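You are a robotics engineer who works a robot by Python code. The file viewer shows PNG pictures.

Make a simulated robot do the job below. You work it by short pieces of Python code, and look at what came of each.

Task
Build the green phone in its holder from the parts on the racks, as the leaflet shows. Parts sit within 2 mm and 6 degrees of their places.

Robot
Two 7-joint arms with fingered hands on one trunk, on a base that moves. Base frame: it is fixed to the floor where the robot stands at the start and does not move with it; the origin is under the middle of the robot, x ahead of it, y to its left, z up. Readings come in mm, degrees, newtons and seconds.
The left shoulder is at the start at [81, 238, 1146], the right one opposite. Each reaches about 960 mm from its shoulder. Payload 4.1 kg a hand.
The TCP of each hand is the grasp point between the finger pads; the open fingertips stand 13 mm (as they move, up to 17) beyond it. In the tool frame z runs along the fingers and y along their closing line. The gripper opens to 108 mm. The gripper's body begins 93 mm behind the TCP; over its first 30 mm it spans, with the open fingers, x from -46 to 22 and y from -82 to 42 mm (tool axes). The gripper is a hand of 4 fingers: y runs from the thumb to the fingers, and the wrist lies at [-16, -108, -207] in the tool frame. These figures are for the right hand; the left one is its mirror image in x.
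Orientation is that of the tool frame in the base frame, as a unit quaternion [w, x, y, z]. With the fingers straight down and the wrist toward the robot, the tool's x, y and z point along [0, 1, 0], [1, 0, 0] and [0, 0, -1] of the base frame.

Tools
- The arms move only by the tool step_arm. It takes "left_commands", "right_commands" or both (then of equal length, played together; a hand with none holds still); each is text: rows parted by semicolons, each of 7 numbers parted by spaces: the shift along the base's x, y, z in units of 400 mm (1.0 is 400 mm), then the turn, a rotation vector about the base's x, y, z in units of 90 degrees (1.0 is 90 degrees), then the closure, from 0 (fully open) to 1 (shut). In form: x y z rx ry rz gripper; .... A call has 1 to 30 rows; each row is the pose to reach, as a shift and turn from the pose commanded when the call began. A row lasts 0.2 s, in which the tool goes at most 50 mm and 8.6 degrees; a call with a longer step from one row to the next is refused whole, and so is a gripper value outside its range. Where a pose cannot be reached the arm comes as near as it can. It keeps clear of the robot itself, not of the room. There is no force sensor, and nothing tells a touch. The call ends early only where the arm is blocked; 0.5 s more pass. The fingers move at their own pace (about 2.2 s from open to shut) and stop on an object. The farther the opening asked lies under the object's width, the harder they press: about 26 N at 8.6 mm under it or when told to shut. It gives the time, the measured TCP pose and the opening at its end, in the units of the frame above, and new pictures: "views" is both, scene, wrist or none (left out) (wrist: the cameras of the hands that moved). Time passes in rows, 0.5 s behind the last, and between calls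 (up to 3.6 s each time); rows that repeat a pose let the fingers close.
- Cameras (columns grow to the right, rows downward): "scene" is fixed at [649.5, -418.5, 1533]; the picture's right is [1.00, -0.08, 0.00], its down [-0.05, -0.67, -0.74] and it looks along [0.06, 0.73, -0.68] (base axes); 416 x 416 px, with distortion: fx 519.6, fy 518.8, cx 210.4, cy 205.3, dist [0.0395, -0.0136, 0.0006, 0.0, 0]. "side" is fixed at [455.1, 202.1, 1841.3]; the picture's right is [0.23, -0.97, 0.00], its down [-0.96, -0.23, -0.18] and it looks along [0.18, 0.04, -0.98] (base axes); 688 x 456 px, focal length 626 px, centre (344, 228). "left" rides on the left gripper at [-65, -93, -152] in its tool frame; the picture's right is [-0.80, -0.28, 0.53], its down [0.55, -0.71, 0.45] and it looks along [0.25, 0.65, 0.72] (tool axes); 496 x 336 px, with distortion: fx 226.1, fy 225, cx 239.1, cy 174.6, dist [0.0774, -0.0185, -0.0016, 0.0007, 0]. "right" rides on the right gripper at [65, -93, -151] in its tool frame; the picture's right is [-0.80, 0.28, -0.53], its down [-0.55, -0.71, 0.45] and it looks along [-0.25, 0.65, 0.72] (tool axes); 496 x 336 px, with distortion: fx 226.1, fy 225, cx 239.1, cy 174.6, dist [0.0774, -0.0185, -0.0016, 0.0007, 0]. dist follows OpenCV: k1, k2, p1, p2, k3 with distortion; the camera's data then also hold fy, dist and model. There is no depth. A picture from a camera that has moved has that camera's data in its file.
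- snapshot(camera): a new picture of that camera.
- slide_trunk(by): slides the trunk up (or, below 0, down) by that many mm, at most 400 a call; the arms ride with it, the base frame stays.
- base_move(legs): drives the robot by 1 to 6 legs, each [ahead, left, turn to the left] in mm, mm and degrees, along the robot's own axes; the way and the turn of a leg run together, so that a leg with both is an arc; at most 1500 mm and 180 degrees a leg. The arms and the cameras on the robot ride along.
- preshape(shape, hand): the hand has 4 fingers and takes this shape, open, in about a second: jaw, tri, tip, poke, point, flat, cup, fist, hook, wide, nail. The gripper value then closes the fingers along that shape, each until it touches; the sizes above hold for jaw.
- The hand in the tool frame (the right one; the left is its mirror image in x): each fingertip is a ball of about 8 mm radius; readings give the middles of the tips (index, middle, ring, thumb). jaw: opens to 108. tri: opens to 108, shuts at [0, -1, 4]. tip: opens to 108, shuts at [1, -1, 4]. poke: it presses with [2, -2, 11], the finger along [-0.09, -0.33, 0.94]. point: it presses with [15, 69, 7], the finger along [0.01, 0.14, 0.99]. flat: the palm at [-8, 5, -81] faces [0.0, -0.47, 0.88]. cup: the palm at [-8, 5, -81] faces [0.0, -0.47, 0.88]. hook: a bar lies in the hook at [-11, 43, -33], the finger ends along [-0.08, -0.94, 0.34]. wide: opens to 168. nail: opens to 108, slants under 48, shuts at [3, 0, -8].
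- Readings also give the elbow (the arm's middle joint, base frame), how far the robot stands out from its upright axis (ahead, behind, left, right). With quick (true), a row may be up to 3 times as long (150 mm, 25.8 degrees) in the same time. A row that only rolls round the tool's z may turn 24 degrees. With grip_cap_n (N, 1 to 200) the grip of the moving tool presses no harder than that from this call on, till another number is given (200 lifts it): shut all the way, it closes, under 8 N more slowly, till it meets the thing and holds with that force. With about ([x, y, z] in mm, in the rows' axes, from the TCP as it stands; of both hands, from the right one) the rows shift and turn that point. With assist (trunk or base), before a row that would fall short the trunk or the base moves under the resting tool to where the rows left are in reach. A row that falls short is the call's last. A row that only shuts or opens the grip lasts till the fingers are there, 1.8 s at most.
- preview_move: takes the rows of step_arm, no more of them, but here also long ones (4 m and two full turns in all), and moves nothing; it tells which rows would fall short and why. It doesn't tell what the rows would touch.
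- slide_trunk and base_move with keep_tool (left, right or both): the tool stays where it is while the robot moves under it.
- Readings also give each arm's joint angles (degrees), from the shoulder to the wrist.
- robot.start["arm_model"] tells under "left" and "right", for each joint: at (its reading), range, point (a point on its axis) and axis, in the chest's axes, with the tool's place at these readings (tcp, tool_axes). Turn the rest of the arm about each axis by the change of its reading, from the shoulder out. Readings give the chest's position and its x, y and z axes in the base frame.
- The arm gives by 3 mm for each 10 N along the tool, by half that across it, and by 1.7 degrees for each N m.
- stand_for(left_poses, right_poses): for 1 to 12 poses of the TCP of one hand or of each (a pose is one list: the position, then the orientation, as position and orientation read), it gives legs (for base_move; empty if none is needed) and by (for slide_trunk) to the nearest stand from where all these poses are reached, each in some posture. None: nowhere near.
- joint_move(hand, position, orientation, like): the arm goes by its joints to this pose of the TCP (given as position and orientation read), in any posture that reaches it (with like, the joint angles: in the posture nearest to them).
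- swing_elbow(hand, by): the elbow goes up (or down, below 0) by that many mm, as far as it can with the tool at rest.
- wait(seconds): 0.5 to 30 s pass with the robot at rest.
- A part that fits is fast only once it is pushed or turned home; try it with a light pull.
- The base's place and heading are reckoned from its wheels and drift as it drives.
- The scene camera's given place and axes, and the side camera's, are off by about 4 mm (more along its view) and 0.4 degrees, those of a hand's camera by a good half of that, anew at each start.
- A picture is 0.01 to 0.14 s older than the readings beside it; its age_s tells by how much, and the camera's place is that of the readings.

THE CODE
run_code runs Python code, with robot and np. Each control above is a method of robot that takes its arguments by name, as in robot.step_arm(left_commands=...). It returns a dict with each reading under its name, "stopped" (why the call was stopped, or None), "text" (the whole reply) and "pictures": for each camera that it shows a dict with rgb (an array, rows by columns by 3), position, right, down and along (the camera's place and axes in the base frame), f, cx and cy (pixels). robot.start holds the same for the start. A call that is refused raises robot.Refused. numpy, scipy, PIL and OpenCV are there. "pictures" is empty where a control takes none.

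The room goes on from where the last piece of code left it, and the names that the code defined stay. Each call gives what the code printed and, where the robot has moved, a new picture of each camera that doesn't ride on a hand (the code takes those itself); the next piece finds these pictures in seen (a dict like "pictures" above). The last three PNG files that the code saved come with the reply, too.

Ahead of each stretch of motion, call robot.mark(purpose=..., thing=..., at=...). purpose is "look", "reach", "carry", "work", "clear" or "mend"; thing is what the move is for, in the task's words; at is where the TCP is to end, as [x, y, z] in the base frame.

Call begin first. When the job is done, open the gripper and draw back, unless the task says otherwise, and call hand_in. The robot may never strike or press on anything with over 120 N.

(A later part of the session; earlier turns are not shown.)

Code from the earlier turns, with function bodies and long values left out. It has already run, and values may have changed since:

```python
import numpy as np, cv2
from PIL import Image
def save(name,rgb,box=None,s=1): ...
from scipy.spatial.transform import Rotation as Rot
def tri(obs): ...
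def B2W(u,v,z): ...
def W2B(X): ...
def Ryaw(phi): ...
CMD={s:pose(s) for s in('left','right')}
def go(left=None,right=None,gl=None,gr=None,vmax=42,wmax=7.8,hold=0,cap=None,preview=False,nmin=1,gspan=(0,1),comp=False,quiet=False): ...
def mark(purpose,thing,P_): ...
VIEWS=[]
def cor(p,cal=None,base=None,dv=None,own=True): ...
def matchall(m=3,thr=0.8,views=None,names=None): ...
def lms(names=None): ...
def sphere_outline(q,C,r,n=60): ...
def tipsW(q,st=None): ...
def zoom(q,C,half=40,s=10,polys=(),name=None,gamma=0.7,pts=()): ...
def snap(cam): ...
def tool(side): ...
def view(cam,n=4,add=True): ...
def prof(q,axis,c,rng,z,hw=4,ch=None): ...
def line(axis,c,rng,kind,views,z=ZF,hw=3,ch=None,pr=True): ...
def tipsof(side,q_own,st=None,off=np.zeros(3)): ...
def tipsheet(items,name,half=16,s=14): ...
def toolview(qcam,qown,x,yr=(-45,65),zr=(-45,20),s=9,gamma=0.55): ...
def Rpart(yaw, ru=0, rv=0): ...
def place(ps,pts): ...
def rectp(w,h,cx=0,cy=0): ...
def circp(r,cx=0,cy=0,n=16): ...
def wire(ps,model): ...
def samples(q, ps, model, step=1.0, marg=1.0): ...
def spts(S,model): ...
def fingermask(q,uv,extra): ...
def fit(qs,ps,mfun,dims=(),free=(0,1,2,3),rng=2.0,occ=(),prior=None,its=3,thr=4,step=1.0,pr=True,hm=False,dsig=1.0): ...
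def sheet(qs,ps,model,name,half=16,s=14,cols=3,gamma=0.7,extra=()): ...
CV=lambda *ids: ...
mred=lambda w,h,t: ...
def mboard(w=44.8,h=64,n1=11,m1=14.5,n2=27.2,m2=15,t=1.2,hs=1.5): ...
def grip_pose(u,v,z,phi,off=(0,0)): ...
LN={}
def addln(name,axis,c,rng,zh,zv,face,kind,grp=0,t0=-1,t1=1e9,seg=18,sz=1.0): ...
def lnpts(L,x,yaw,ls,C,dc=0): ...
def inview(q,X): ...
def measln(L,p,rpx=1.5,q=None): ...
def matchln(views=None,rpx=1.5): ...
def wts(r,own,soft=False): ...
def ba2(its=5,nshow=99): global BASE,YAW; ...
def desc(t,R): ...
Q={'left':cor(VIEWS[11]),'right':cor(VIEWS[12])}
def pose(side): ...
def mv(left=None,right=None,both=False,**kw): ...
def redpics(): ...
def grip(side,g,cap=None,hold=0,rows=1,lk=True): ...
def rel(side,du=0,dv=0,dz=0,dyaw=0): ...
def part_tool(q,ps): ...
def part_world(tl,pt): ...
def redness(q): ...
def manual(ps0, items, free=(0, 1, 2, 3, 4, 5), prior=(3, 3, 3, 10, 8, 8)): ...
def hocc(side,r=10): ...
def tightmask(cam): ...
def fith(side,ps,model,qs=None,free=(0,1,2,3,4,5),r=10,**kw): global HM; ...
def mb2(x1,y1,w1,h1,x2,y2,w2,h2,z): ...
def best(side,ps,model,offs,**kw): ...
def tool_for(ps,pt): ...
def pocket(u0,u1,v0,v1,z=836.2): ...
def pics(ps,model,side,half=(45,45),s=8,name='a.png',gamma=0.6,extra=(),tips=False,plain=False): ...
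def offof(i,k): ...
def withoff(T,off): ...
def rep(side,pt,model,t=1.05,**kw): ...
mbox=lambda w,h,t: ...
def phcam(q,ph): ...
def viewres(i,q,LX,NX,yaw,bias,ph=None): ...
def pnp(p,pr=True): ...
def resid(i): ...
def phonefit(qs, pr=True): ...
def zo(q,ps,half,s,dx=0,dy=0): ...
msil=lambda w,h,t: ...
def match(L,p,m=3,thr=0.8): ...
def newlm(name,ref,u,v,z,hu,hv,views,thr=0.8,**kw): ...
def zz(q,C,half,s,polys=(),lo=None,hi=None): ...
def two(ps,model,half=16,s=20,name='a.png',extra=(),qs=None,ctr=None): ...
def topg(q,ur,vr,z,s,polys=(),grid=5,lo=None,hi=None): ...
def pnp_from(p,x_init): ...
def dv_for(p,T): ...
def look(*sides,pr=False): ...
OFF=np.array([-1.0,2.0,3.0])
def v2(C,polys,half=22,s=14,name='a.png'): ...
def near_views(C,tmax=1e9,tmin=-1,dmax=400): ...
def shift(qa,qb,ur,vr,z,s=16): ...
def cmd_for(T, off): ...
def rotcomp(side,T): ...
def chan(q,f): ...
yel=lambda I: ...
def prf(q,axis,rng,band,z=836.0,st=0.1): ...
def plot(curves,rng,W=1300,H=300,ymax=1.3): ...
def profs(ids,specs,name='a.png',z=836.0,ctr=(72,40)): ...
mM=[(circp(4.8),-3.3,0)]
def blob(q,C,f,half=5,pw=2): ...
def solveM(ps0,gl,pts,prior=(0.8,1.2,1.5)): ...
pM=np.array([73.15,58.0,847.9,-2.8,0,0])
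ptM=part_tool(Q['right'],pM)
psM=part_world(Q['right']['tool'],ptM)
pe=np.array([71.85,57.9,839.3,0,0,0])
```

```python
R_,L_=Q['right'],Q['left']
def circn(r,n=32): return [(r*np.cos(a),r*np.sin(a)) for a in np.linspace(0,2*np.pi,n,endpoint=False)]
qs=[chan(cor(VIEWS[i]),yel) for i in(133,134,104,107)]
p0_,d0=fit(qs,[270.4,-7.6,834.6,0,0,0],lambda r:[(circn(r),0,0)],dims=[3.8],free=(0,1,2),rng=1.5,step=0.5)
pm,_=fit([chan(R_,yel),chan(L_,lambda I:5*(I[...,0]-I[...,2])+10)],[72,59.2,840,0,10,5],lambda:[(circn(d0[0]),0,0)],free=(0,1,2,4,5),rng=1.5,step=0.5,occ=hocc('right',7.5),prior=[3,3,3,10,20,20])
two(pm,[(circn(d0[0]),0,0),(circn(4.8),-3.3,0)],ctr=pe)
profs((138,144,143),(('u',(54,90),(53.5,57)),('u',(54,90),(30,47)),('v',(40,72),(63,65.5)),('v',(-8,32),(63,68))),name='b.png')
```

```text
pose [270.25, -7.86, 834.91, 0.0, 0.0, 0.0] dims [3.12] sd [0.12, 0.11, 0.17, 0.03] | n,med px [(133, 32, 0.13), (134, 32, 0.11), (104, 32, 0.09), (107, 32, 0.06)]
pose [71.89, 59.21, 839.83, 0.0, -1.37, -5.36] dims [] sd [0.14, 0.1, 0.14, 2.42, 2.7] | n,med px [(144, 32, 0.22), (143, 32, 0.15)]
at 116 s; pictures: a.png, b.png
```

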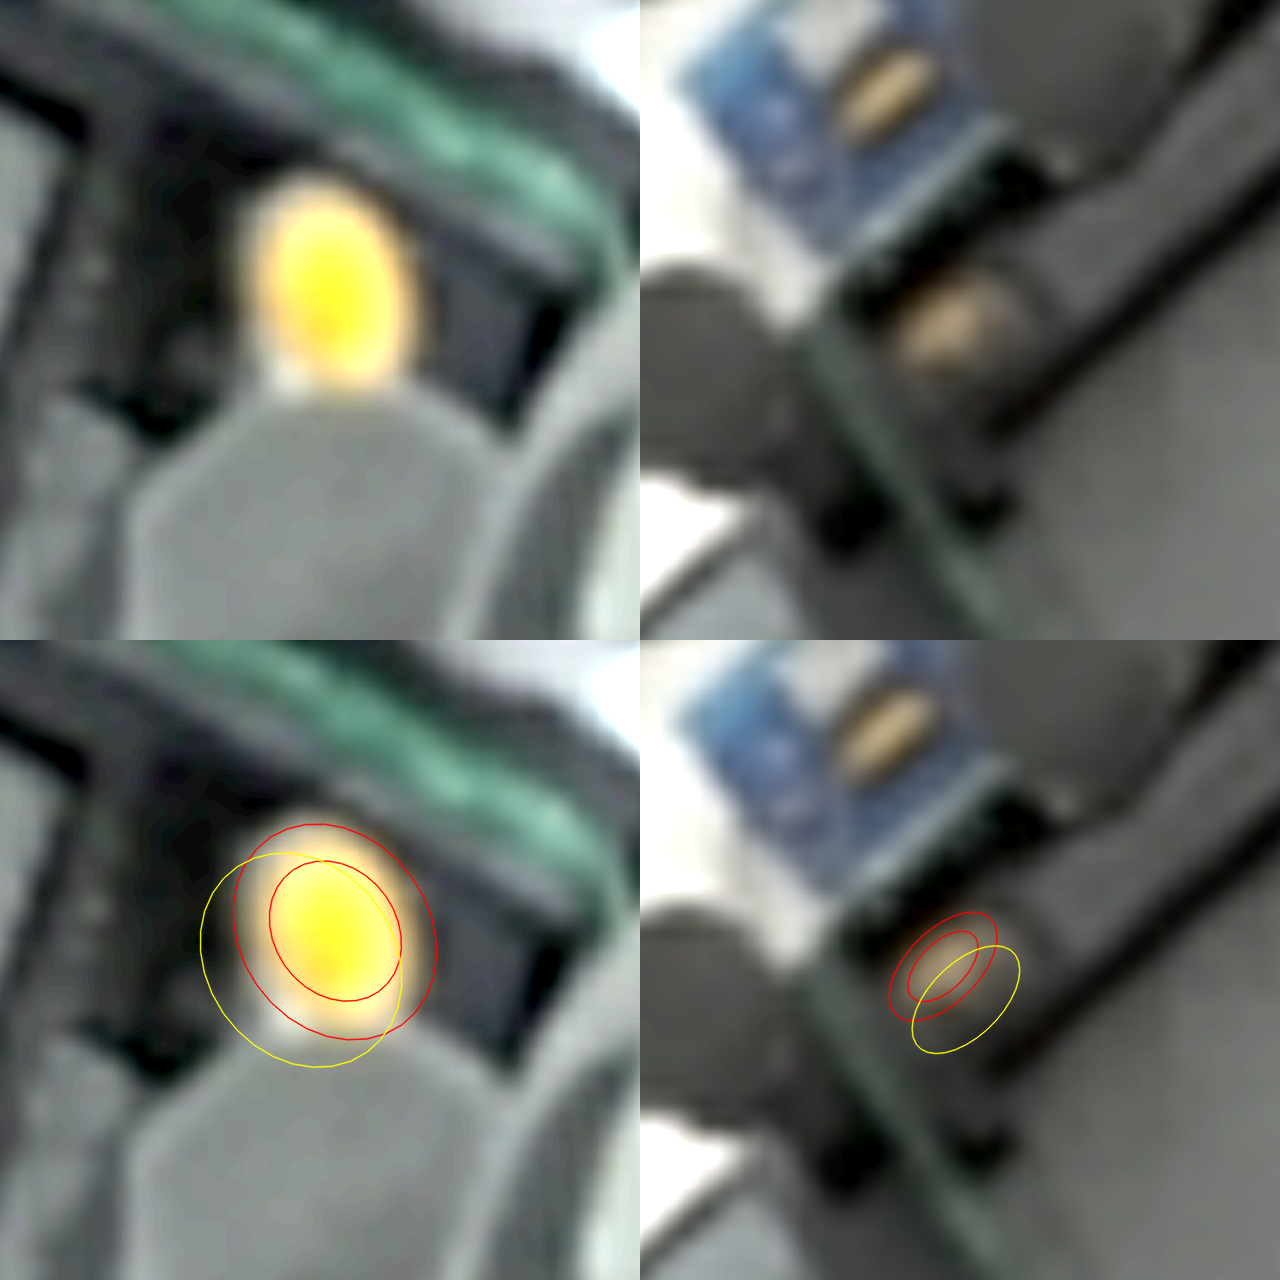

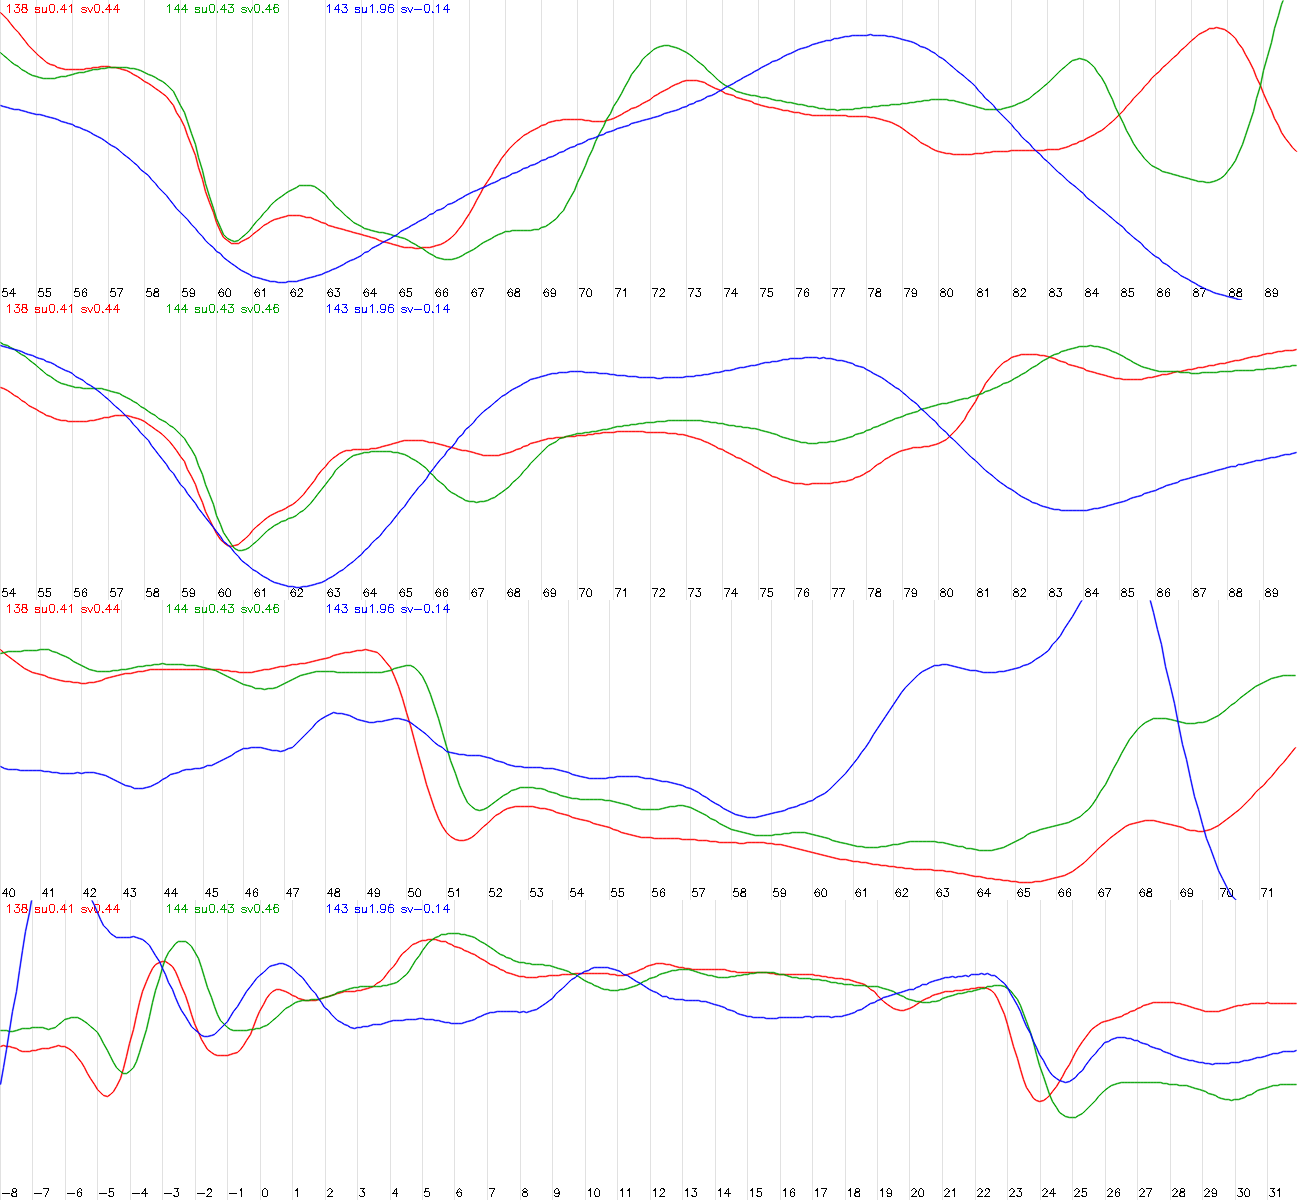

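```python
LN['motN']['t1']=LN['motN']['t1']
pB0=np.array([139,53,827,0,0,0.])
g=near_views(B2W(*pB0[:3]),dmax=420); print([(a,b) for a,b,c in g])
ids=(104,133,136,14,5,1,73,132)
ims=[zz(cor(VIEWS[i]),B2W(141,54,827),26,6) for i in ids]
Image.fromarray(np.vstack([np.hstack(ims[:4]),np.hstack(ims[4:])])).save('a.png')
Image.fromarray(np.hstack([zz(cor(VIEWS[i]),B2W(141,54,827),28,11) for i in(104,133)])).save('b.png')
```

```text
[(225, 106), (226, 104), (232, 134), (232, 135), (234, 133), (240, 107), (246, 136), (318, 1), (326, 38), (327, 36), (328, 32), (328, 34), (329, 40), (329, 57), (332, 30), (333, 42), (334, 28), (334, 44), (336, 48), (336, 55), (337, 26), (340, 46), (341, 50), (341, 51), (346, 53), (352, 20), (352, 22), (356, 11), (356, 13), (356, 15), (356, 17), (356, 24), (368, 9), (413, 7)]
at 116 s; pictures: a.png, b.png
```

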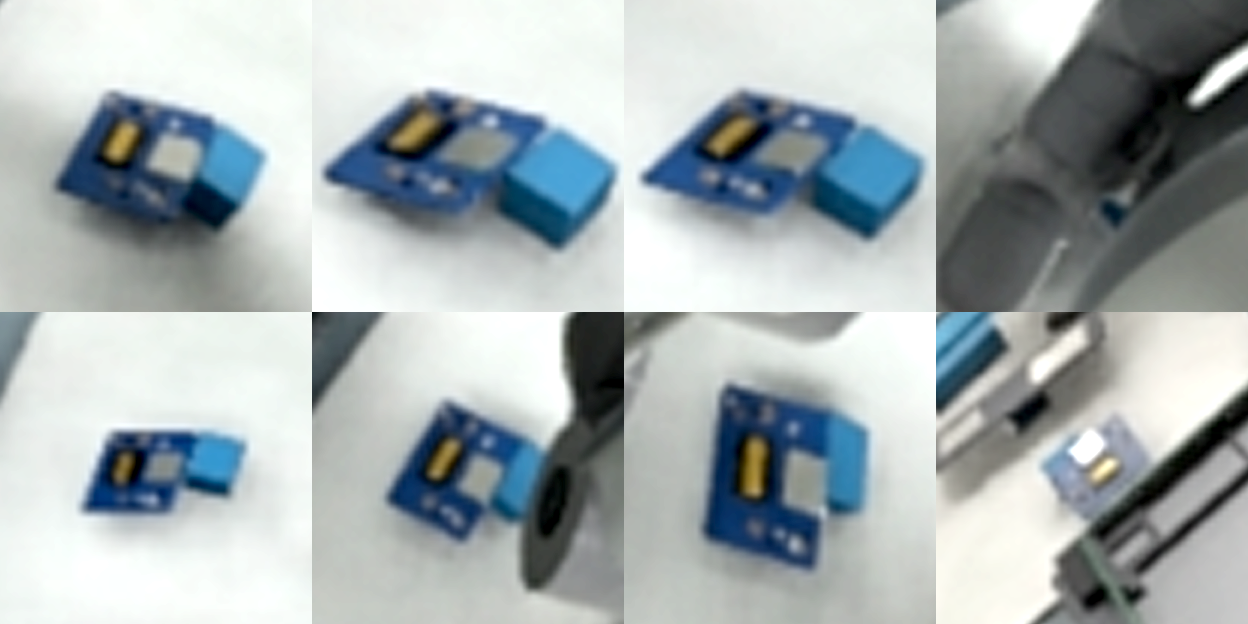

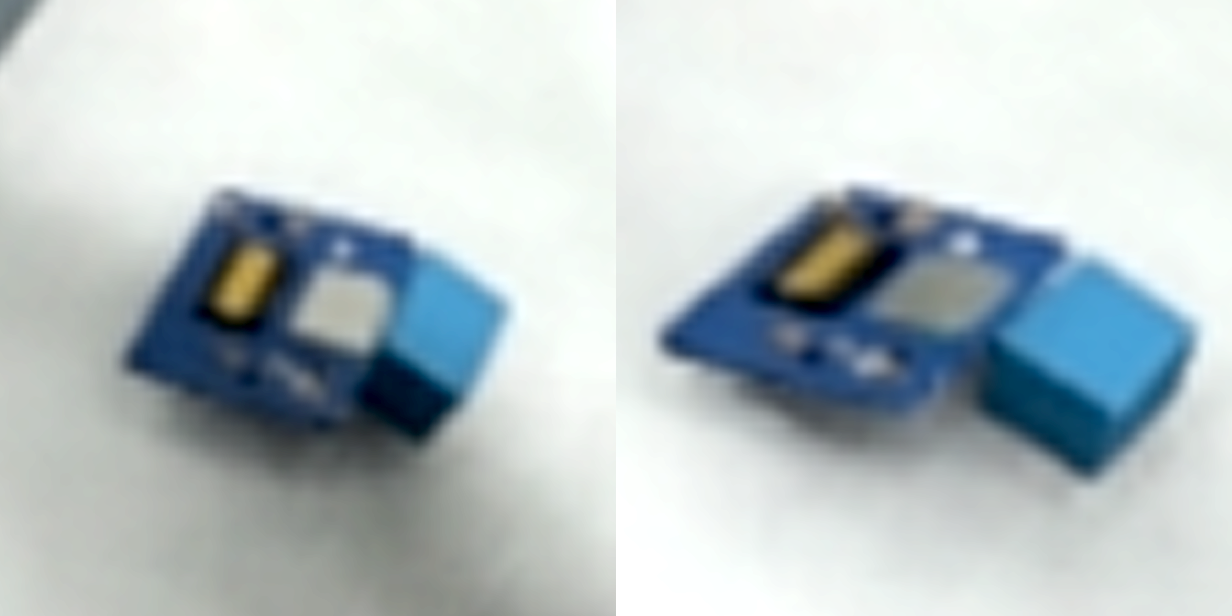

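```python
c_=[141,54,827]
z104=zo(cor(VIEWS[104]),c_,(28,28),11); z133=zo(cor(VIEWS[133]),c_,(28,28),11,dx=616); z73=zo(cor(VIEWS[73]),c_,(26,26),6,dx=624,dy=312); z1=zo(cor(VIEWS[1]),c_,(26,26),6,dx=312,dy=312)
obs={'FL':[z104(222,187),z133(855,186),z73(724,383),z1(447,398)],'FR':[z104(415,237),z133(1068,240),z73(830,410),z1(530,440)],'NL':[z104(120,365),z133(655,343),z73(703,535),z1(385,497)],'NR':[z104(325,432),z133(915,410),z73(815,570),z1(465,543)]}
qs=[cor(VIEWS[i]) for i in(104,133,73,1)]
CO={}
for k,o in obs.items():
    X,e=tri(list(zip(qs,o))); CO[k]=W2B(X); print(k,CO[k].round(1),np.abs(e).max().round(2))
qs=[cor(VIEWS[i]) for i in(104,107,133,136,73,1,5)]
pB,dB=fit(qs,np.r_[np.mean(list(CO.values()),0),3,0,-25],lambda w,h,t:[(rectp(w,h),-t,0)],dims=[19.8,25,0.8],free=(0,1,2,3,4,5),rng=1.5,dsig=0.5)
mB=[(rectp(*dB[:2]),-dB[2],0)]
Image.fromarray(np.hstack([zz(cor(VIEWS[i]),B2W(141,54,827),24,9,wire(pB,mB)) for i in(104,133,73)])).save('b.png')
print(np.array([W2B(x) for x in place(pB,[(x,y,0) for x,y in mB[0][0]])]).round(1))
```

```text
FL [129.5  64.7 822.8] 0.5
FR [146.6  64.7 832.3] 1.2
NL [129.8  39.9 822.9] 0.3
NR [147.3  40.  831.2] 0.8
pose [137.94, 51.98, 827.84, 1.37, 0.43, -27.02] dims [19.51, 24.76, 1.08] sd [0.04, 0.05, 0.07, 0.2, 0.33, 0.34, 0.08, 0.12, 0.14] | n,med px [(104, 74, 0.24), (107, 82, 0.15), (133, 78, 0.23), (136, 74, 0.11), (73, 81, 0.15), (1, 82, 0.12), (5, 78, 0.1)]
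[[129.5  39.4 823.5]
 [146.9  39.8 832.3]
 [146.3  64.6 832.2]
 [129.   64.1 823.4]]
at 116 s; pictures: b.png
```

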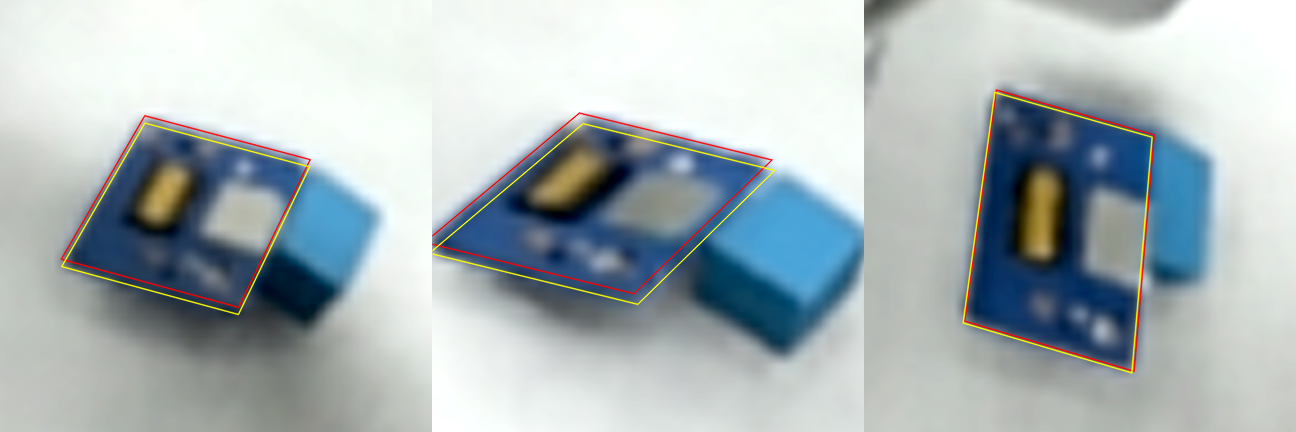

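```python
RREL=Ryaw(0).T@Rpart(0,0,0)
pB=np.array([137.95,52.0,827.65,1.3,0.3,-27.0])
P=tool_for(pB,(np.array([1.0,2.0,2.3]),RREL))
def back(T,d): return (T[0]-T[1][:,2]*d,T[1])
def slerpT(A,B,f,dz=0): return (A[0]+(B[0]-A[0])*f+[0,0,dz],Rot.from_rotvec(Rot.from_matrix(B[1]@A[1].T).as_rotvec()*f).as_matrix()@A[1])
A=Q['right']['tool']; A1=(A[0]+[0,0,9],A[1]); P1=back(P,22)
W=[A1,slerpT(A1,P1,0.35,10),slerpT(A1,P1,0.75,11),P1,back(P,9)]
W=[rotcomp('right',cmd_for(w,(-2.6,-2.0,-0.6))) for w in W]
go(right=W,gr=0.73,preview=True,vmax=25); print(desc(*P))
```

```text
8 rows every row is in reach
right fingertips at the last pose, as now bent (base frame): [[713.0, 149.0, 844.0], [688.0, 148.0, 890.0], [691.0, 137.0, 904.0], [680.0, 134.0, 846.0]]
[137.84, 50.01, 830.16] yaw 1.23 tilt 0.28 -27.00
at 116 s; pictures: scene, side
```

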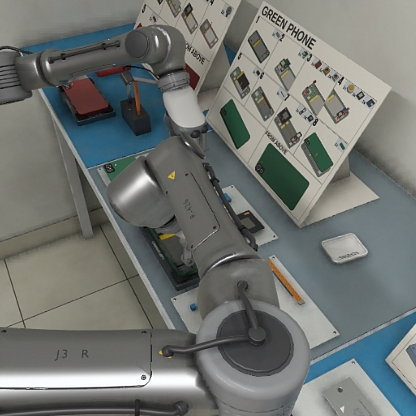

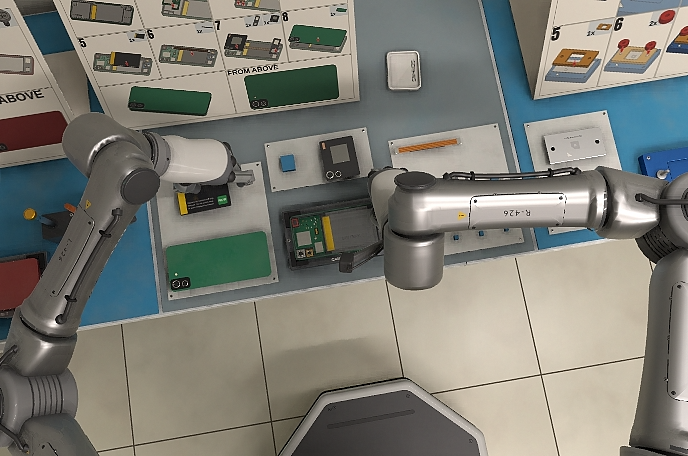

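```python
W=[A1,slerpT(A1,P1,0.35,10),slerpT(A1,P1,0.75,11),P1,back(P,6)]
W=[rotcomp('right',cmd_for(w,(-2.6,-2.0,-0.6))) for w in W]
mark('reach','sub board',P)
r=mv(right=W,gr=0.73,vmax=22,comp=False,both=True)
q=Q['right']; T=tipsof('right',q,off=OFF)
mB=[(rectp(19.5,24.8),-0.9,0)]
print(part_tool(q,pB)[0].round(2))
v2(B2W(*pB[:3]),wire(pB,mB),half=34,s=9)
save('b.png',q['rgb'],s=2)
```

```text
#145 left [-180.75, 130.35, 864.69] yaw -89.89 tilt -0.04 -0.25 | true-cmd [-3.9, -0.78, -0.64] open 57.0 [0.0, 36.3, -3.3] [3.3, -37.6, -3.7] [n 56 med 0.08 sd 0.14 ph [0.2, -0.04, 0.13]]
#146 right [134.17, 49.38, 835.17] yaw 0.82 tilt 0.23 -27.25 | true-cmd [-3.55, -2.6, -0.94] open 29.4 [1.0, 21.8, -7.2] [-0.4, -23.6, -8.8] [n 23 med 0.07 sd 0.35 ph [0.26, -0.24, 0.01]]
[0.  2.6 8.4]
at 118 s; pictures: scene, side, a.png, b.png
```

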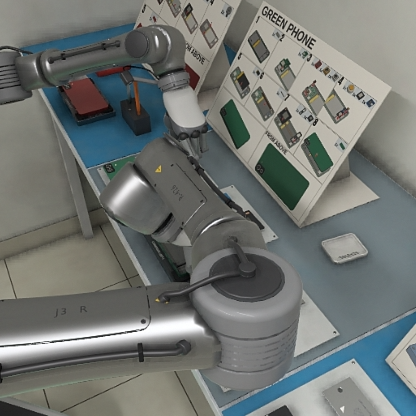

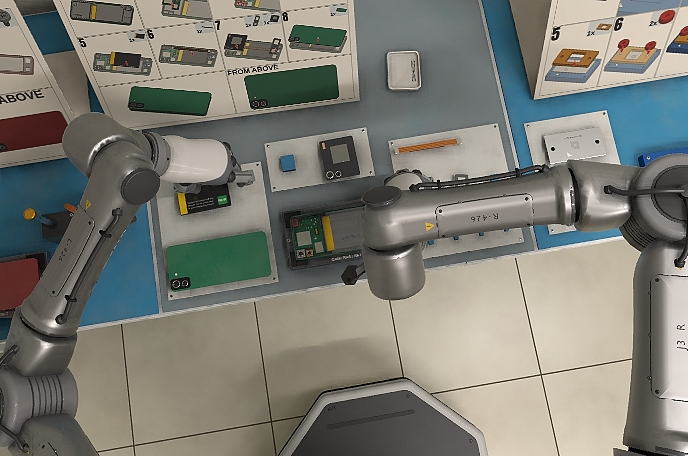

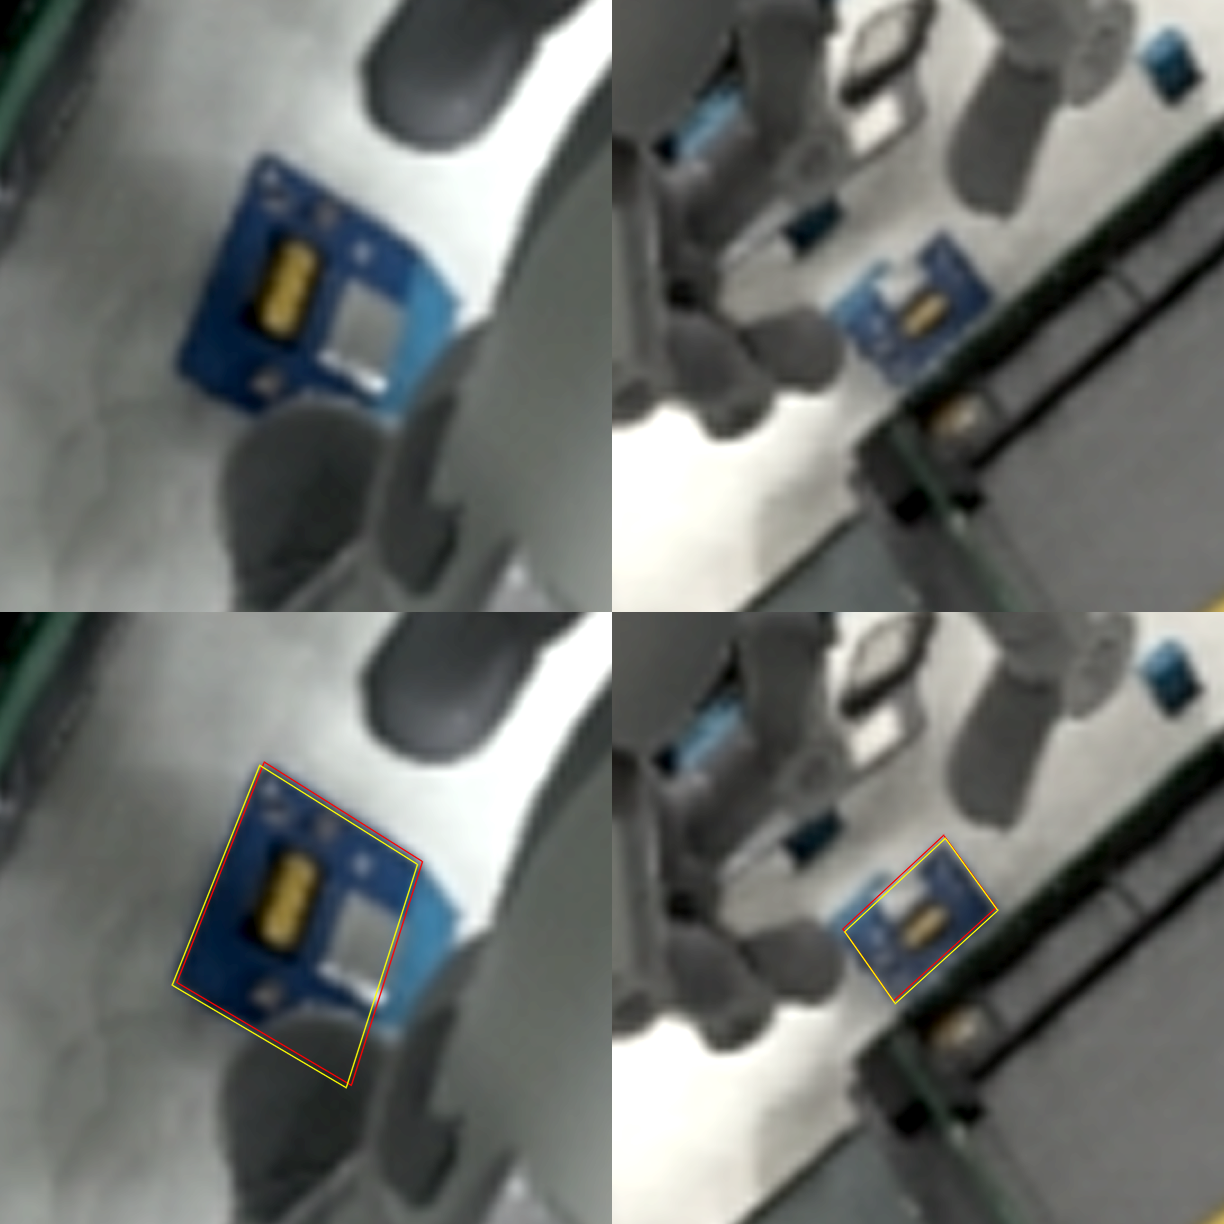

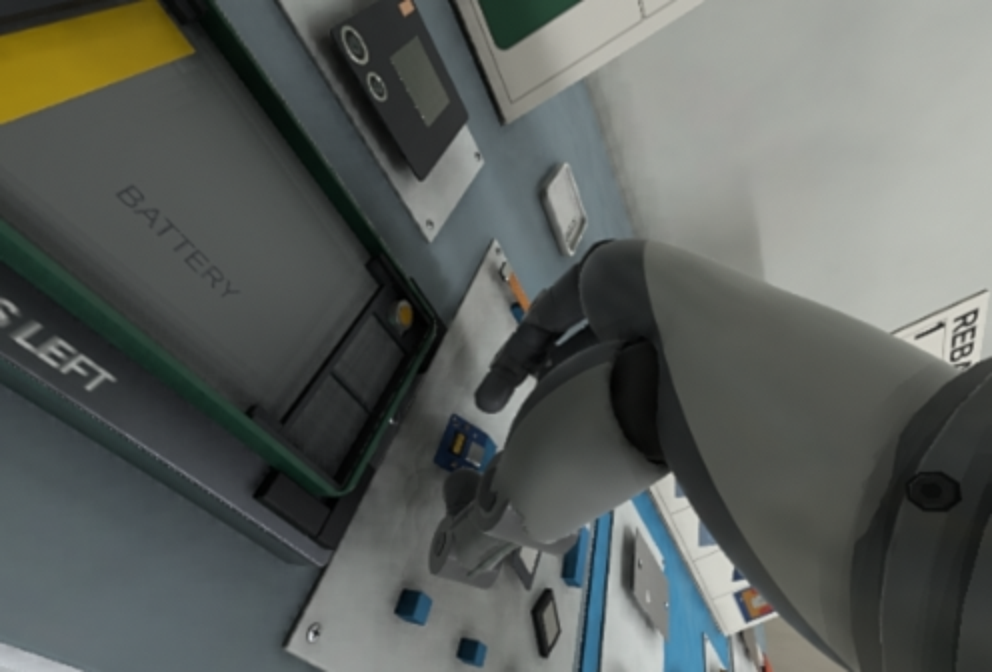

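```python
P=tool_for(pB,(np.array([0.5,2.0,2.3]),RREL))
r=mv(right=[P],vmax=5,both=True)
q=Q['right']; print(part_tool(q,pB)[0].round(2))
v2(B2W(*pB[:3]),wire(pB,mB),half=34,s=9)
```

```text
#147 left [-180.92, 130.51, 864.58] yaw -89.91 tilt -0.05 -0.26 | true-cmd [-4.07, -0.62, -0.74] open 57.0 [0.0, 36.3, -3.3] [3.3, -37.6, -3.7] [n 56 med 0.08 sd 0.14 ph [0.21, 0.0, 0.16]]
#148 right [136.8, 49.49, 830.13] yaw 1.32 tilt 0.42 -26.92 | true-cmd [-4.14, -3.11, -0.75] open 29.4 [1.0, 21.8, -7.2] [-0.4, -23.6, -8.8] [n 27 med 0.13 sd 0.26 ph [-1.01, -0.46, -0.16]]
[0.  2.5 2.8]
at 120 s; pictures: scene, side, a.png
```

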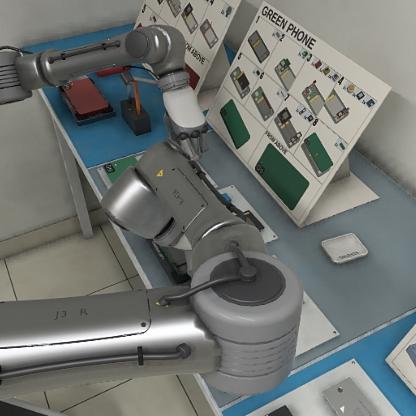

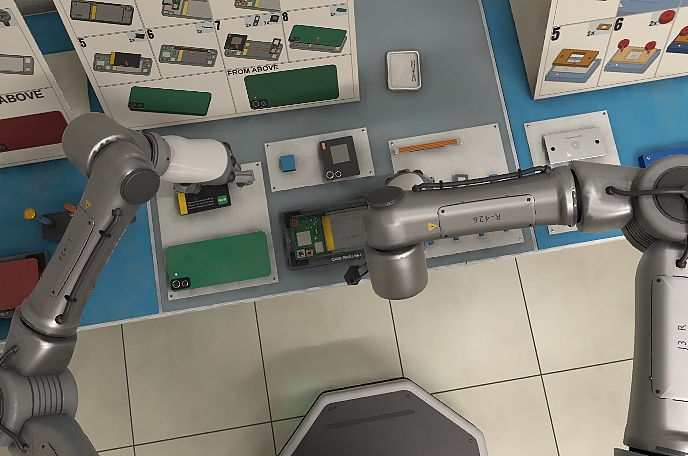

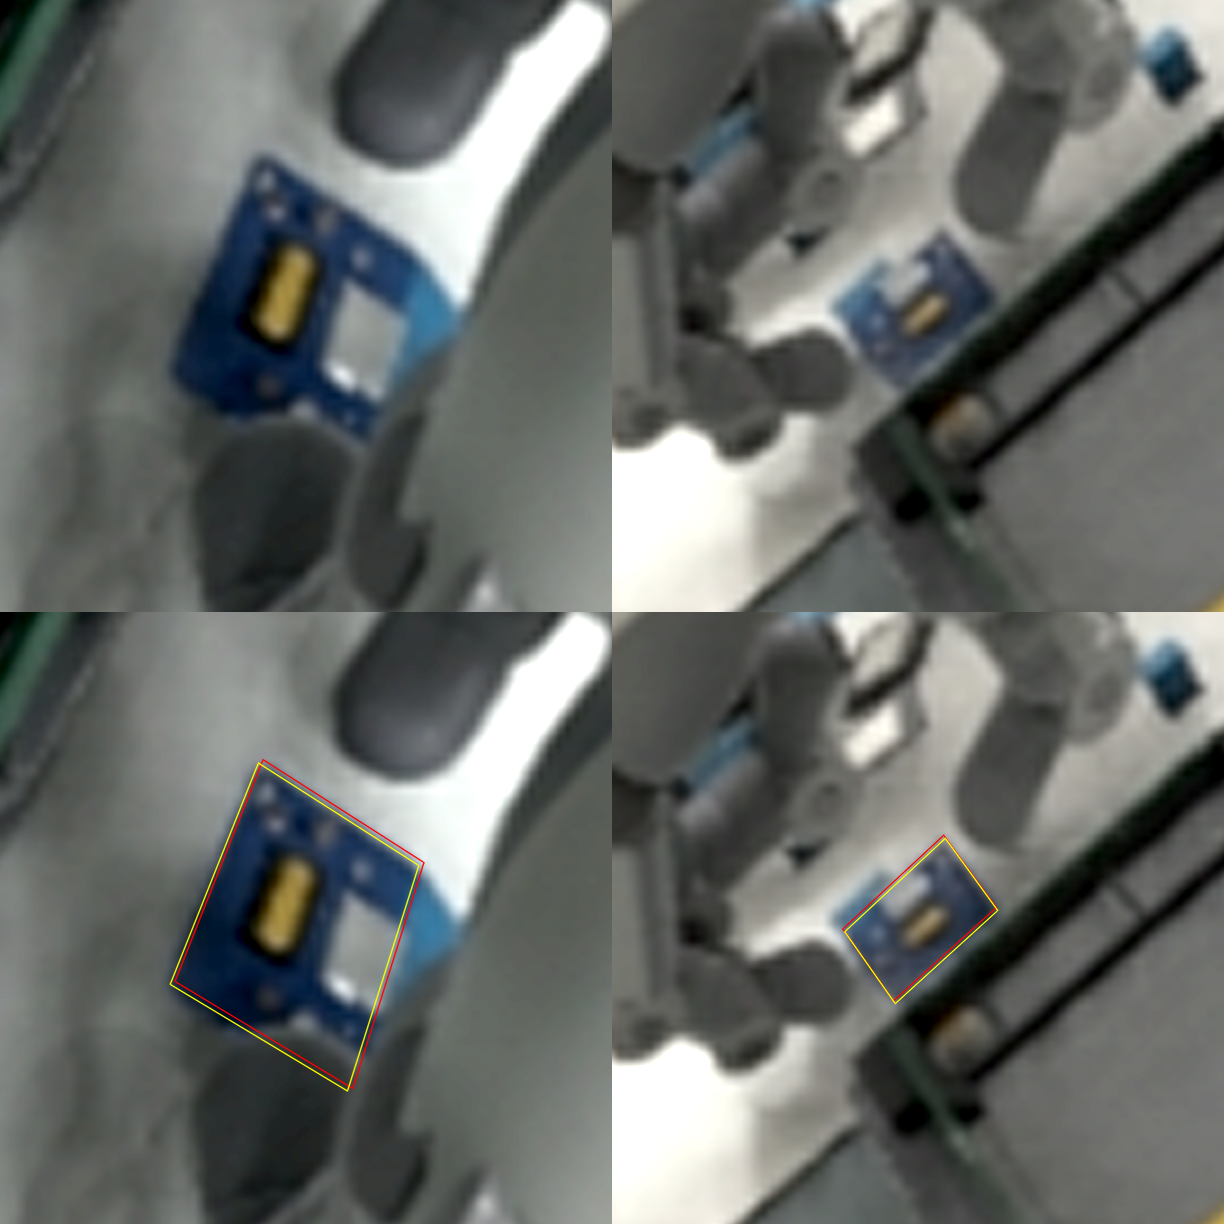

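```python
r=grip('right',1.0,cap=4.0)
q=Q['right']
v2(B2W(*pB[:3]),wire(pB,mB),half=28,s=11)
```

```text
#149 left [-180.94, 130.28, 864.7] yaw -89.89 tilt -0.05 -0.25 | true-cmd [-4.1, -0.86, -0.63] open 57.0 [0.0, 36.3, -3.3] [3.3, -37.6, -3.7] [n 56 med 0.07 sd 0.14 ph [0.22, 0.06, 0.18]]
#150 right [137.09, 49.75, 830.67] yaw 1.37 tilt 0.48 -26.98 | true-cmd [-3.85, -2.85, -0.2] open 0.8 [3.0, 10.0, -7.6] [1.9, -5.4, -8.5] [n 27 med 0.10 sd 0.34 ph [-1.02, -0.39, -0.04]]
at 121 s; pictures: scene, side, a.png
```

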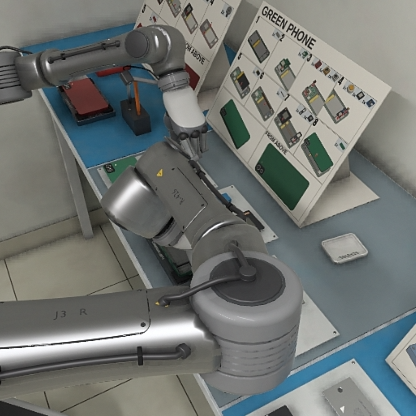

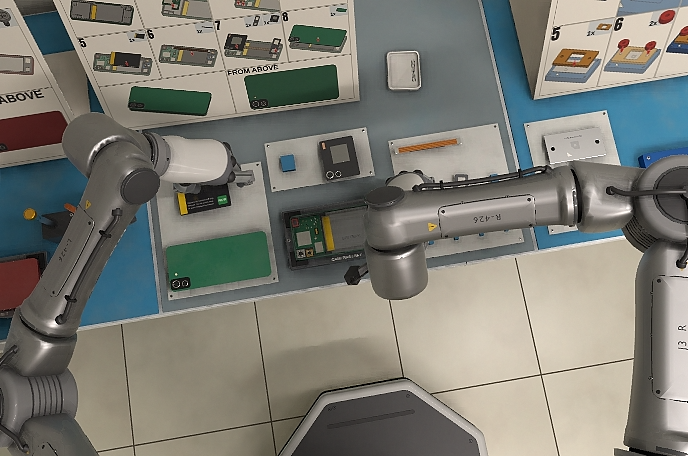

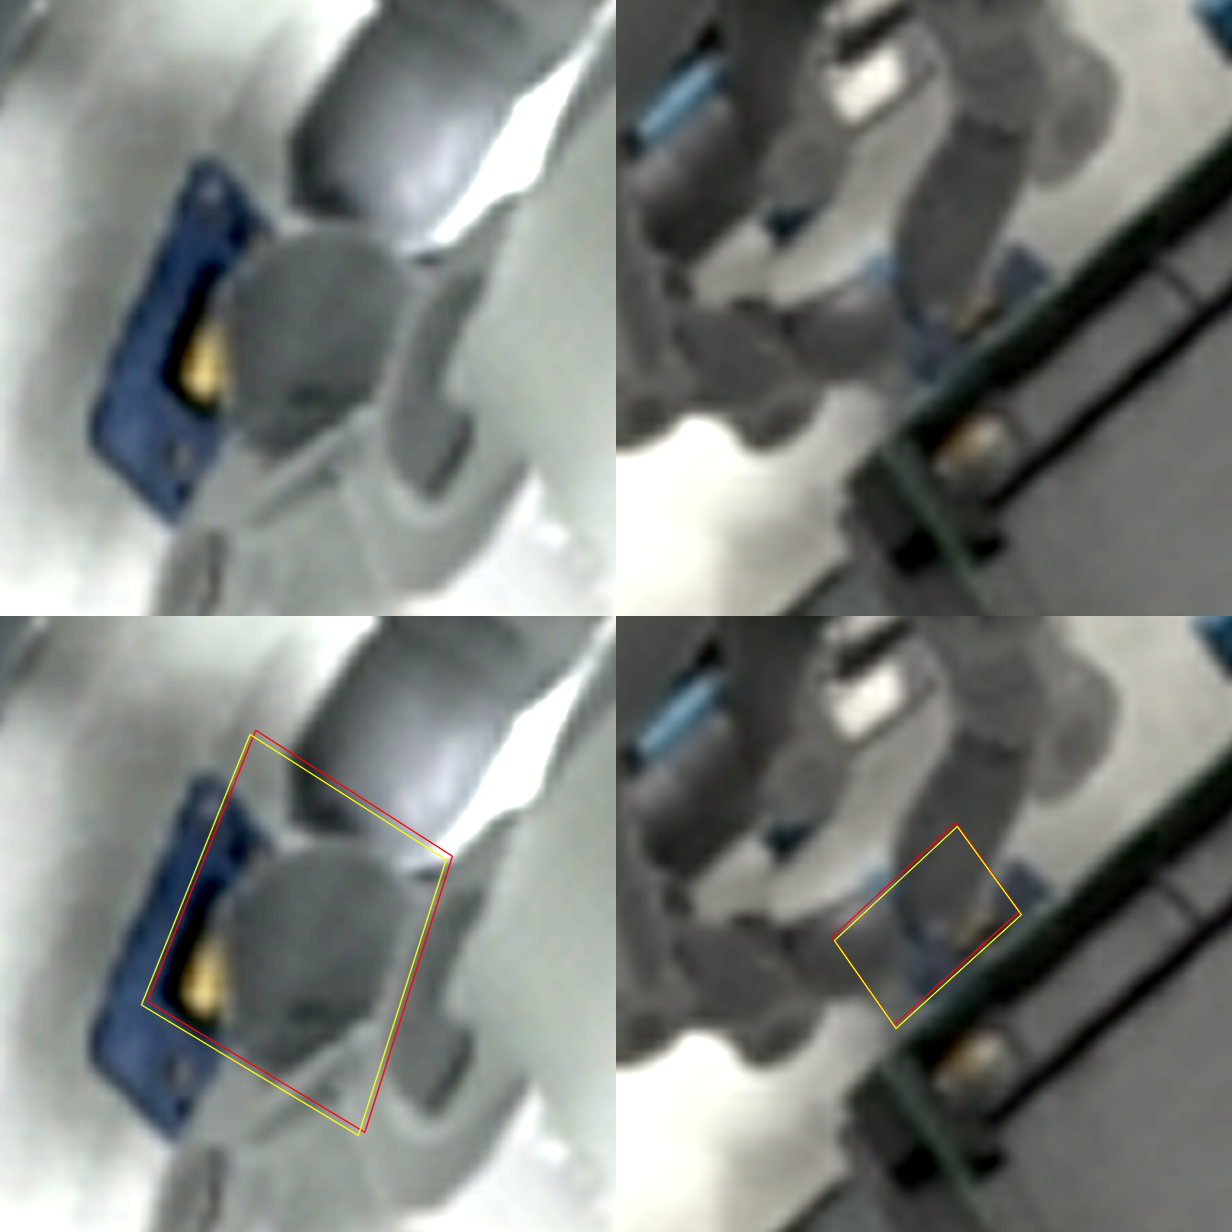

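```python
R_,L_=Q['right'],Q['left']
zr=zo(R_,pB,(28,28),11); zl=zo(L_,pB,(28,28),11,dx=616)
a,b=9.75,12.4
items=[(R_,[-a,b,0],zr(206,151)),(R_,[-a,-b,-0.9],zr(87,437)),(R_,[[-a,-b,-0.9],[a,-b,-0.9]],zr(172,520)),(R_,[[-a,b,0],[a,b,0]],zr(268,225)),(L_,[a,-b,0],zl(1018,242)),(L_,[[-a,-b,0],[a,-b,0]],zl(1052,272))]
pB2=manual([135,47,823,0,0,0],items,prior=(9,9,3,10,15,15))
pB3=manual([135,47,822.7,0,0,0],items,free=(0,1,3),prior=(9,9,3,10,15,15))
v2(B2W(*pB[:3]),wire(pB3,mB),half=28,s=11)
print([W2B(t).round(1) for t in tipsof('right',R_,off=OFF)])
```

```text
manual [136.56, 46.61, 822.35, 2.96, -1.14, 2.25] res [0.0, -0.6, 0.4, -0.1, 0.9, 0.0, -0.9, -0.5, -0.3]
manual [136.5, 46.46, 822.7, 2.87, 0.0, 0.0] res [0.2, -0.5, -0.6, 0.2, 0.9, -1.1, -1.0, -1.3, -0.2]
[array([132.9,  61.7, 833.8]), array([125.1,  48.1, 877.9]), array([136.5,  44.1, 893.4]), array([133.9,  46.3, 835.2])]
at 121 s; pictures: a.png
```

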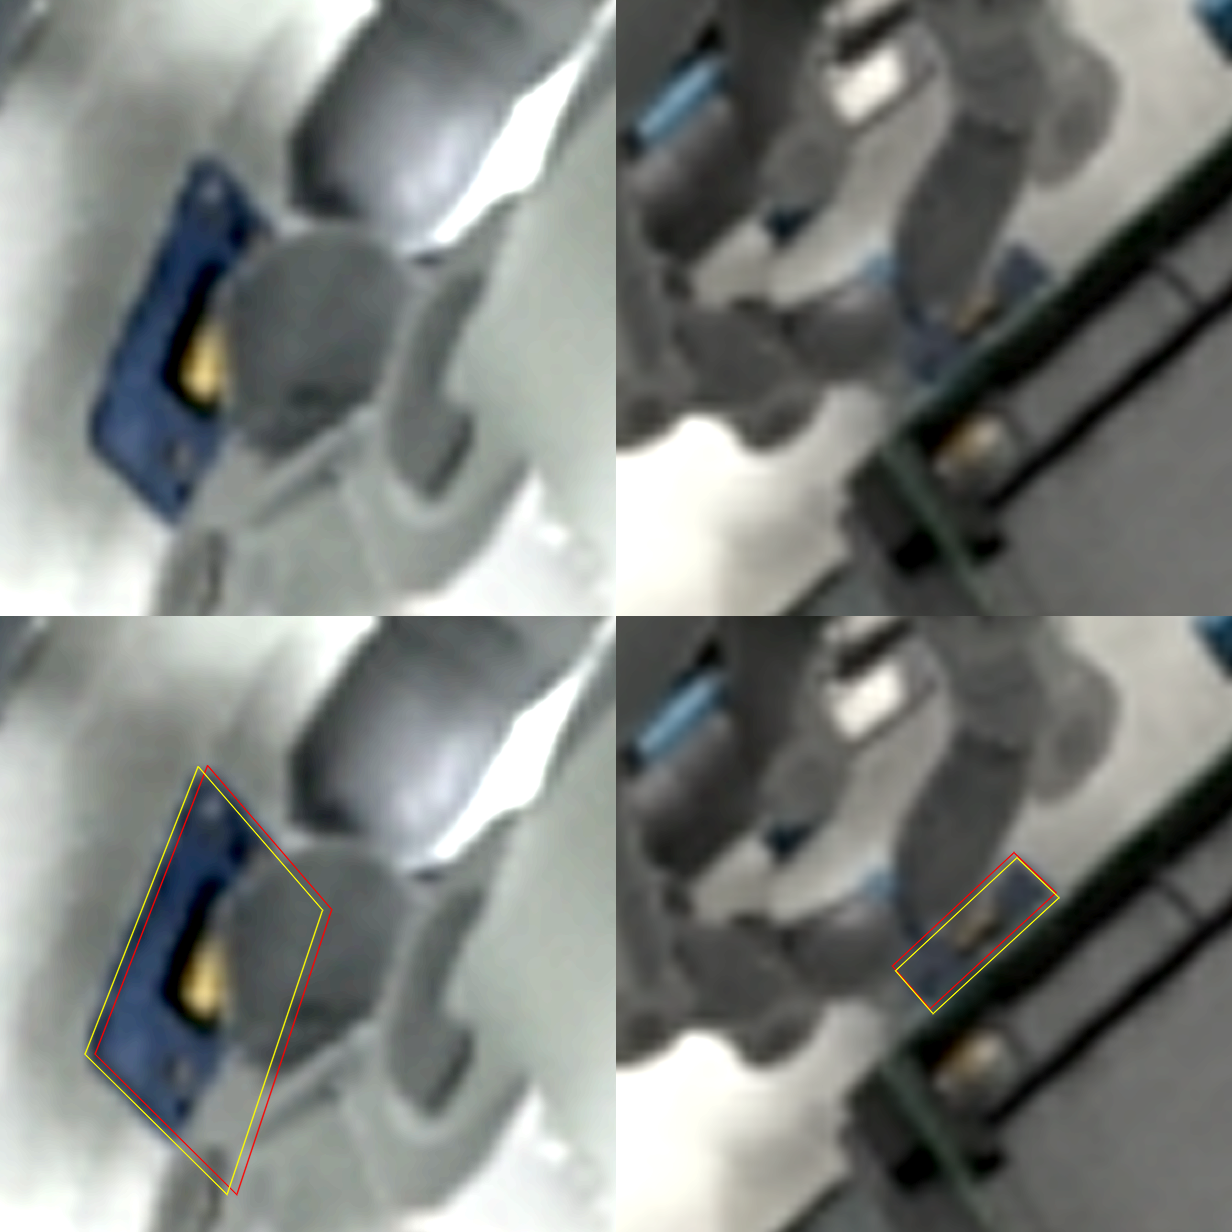

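```python
pB=np.array([136.5,46.5,822.7,2.9,0,0])
def pitched(T,deg):  # turn about the pinch's cross axis at the TCP; + raises the index side
    return (T[0],Rot.from_rotvec(-T[1][:,0]*np.radians(deg)).as_matrix()@T[1])
P=pitched(grip_pose(136.5,46.5,826.7,2.9,(0.5,1.7)),2.0); print(desc(*P))
A=Q['right']['tool']; P1=(P[0]+[0,0,5],P[1])
W=[slerpT(A,P1,0.3,4),slerpT(A,P1,0.7,5),slerpT(A,P1,1,3),P1]
W=[rotcomp('right',cmd_for(w,(-3.2,-2.4,-0.6))) for w in W]
mark('mend','sub board',P)
r=mv(right=W,gr=0.70,vmax=10,wmax=6,comp=False,both=True)
q=Q['right']
pB,_=fit([q,Q['left']],pB,lambda:mB,free=(0,1,3),rng=1.5,occ=hocc('right',9))
print(part_tool(q,pB)[0].round(2))
v2(B2W(*pB[:3]),wire(pB,mB),half=34,s=9)
```

```text
[137.09, 44.83, 826.7] yaw 2.90 tilt 2.00 0.10
#151 left [-181.13, 130.67, 864.43] yaw -89.90 tilt -0.08 -0.27 | true-cmd [-4.28, -0.47, -0.89] open 57.0 [0.0, 36.3, -3.3] [3.3, -37.6, -3.7] [n 61 med 0.09 sd 0.14 ph [0.04, 0.04, 0.17]]
#152 right [137.94, 46.07, 832.0] yaw 2.99 tilt 1.59 0.18 | true-cmd [-2.35, -1.16, -0.3] open 30.5 [0.9, 23.9, -7.5] [-0.2, -23.8, -8.3] [n 34 med 0.07 sd 0.16 ph [0.06, -0.27, 0.23]]
pose [135.92, 46.44, 822.7, 0.39, 0.0, 0.0] dims [] sd [0.06, 0.21, 0.52] | n,med px [(152, 29, 0.11), (151, 54, 0.25)]
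[2.  0.2 9.3]
at 123 s; pictures: scene, side, a.png
```

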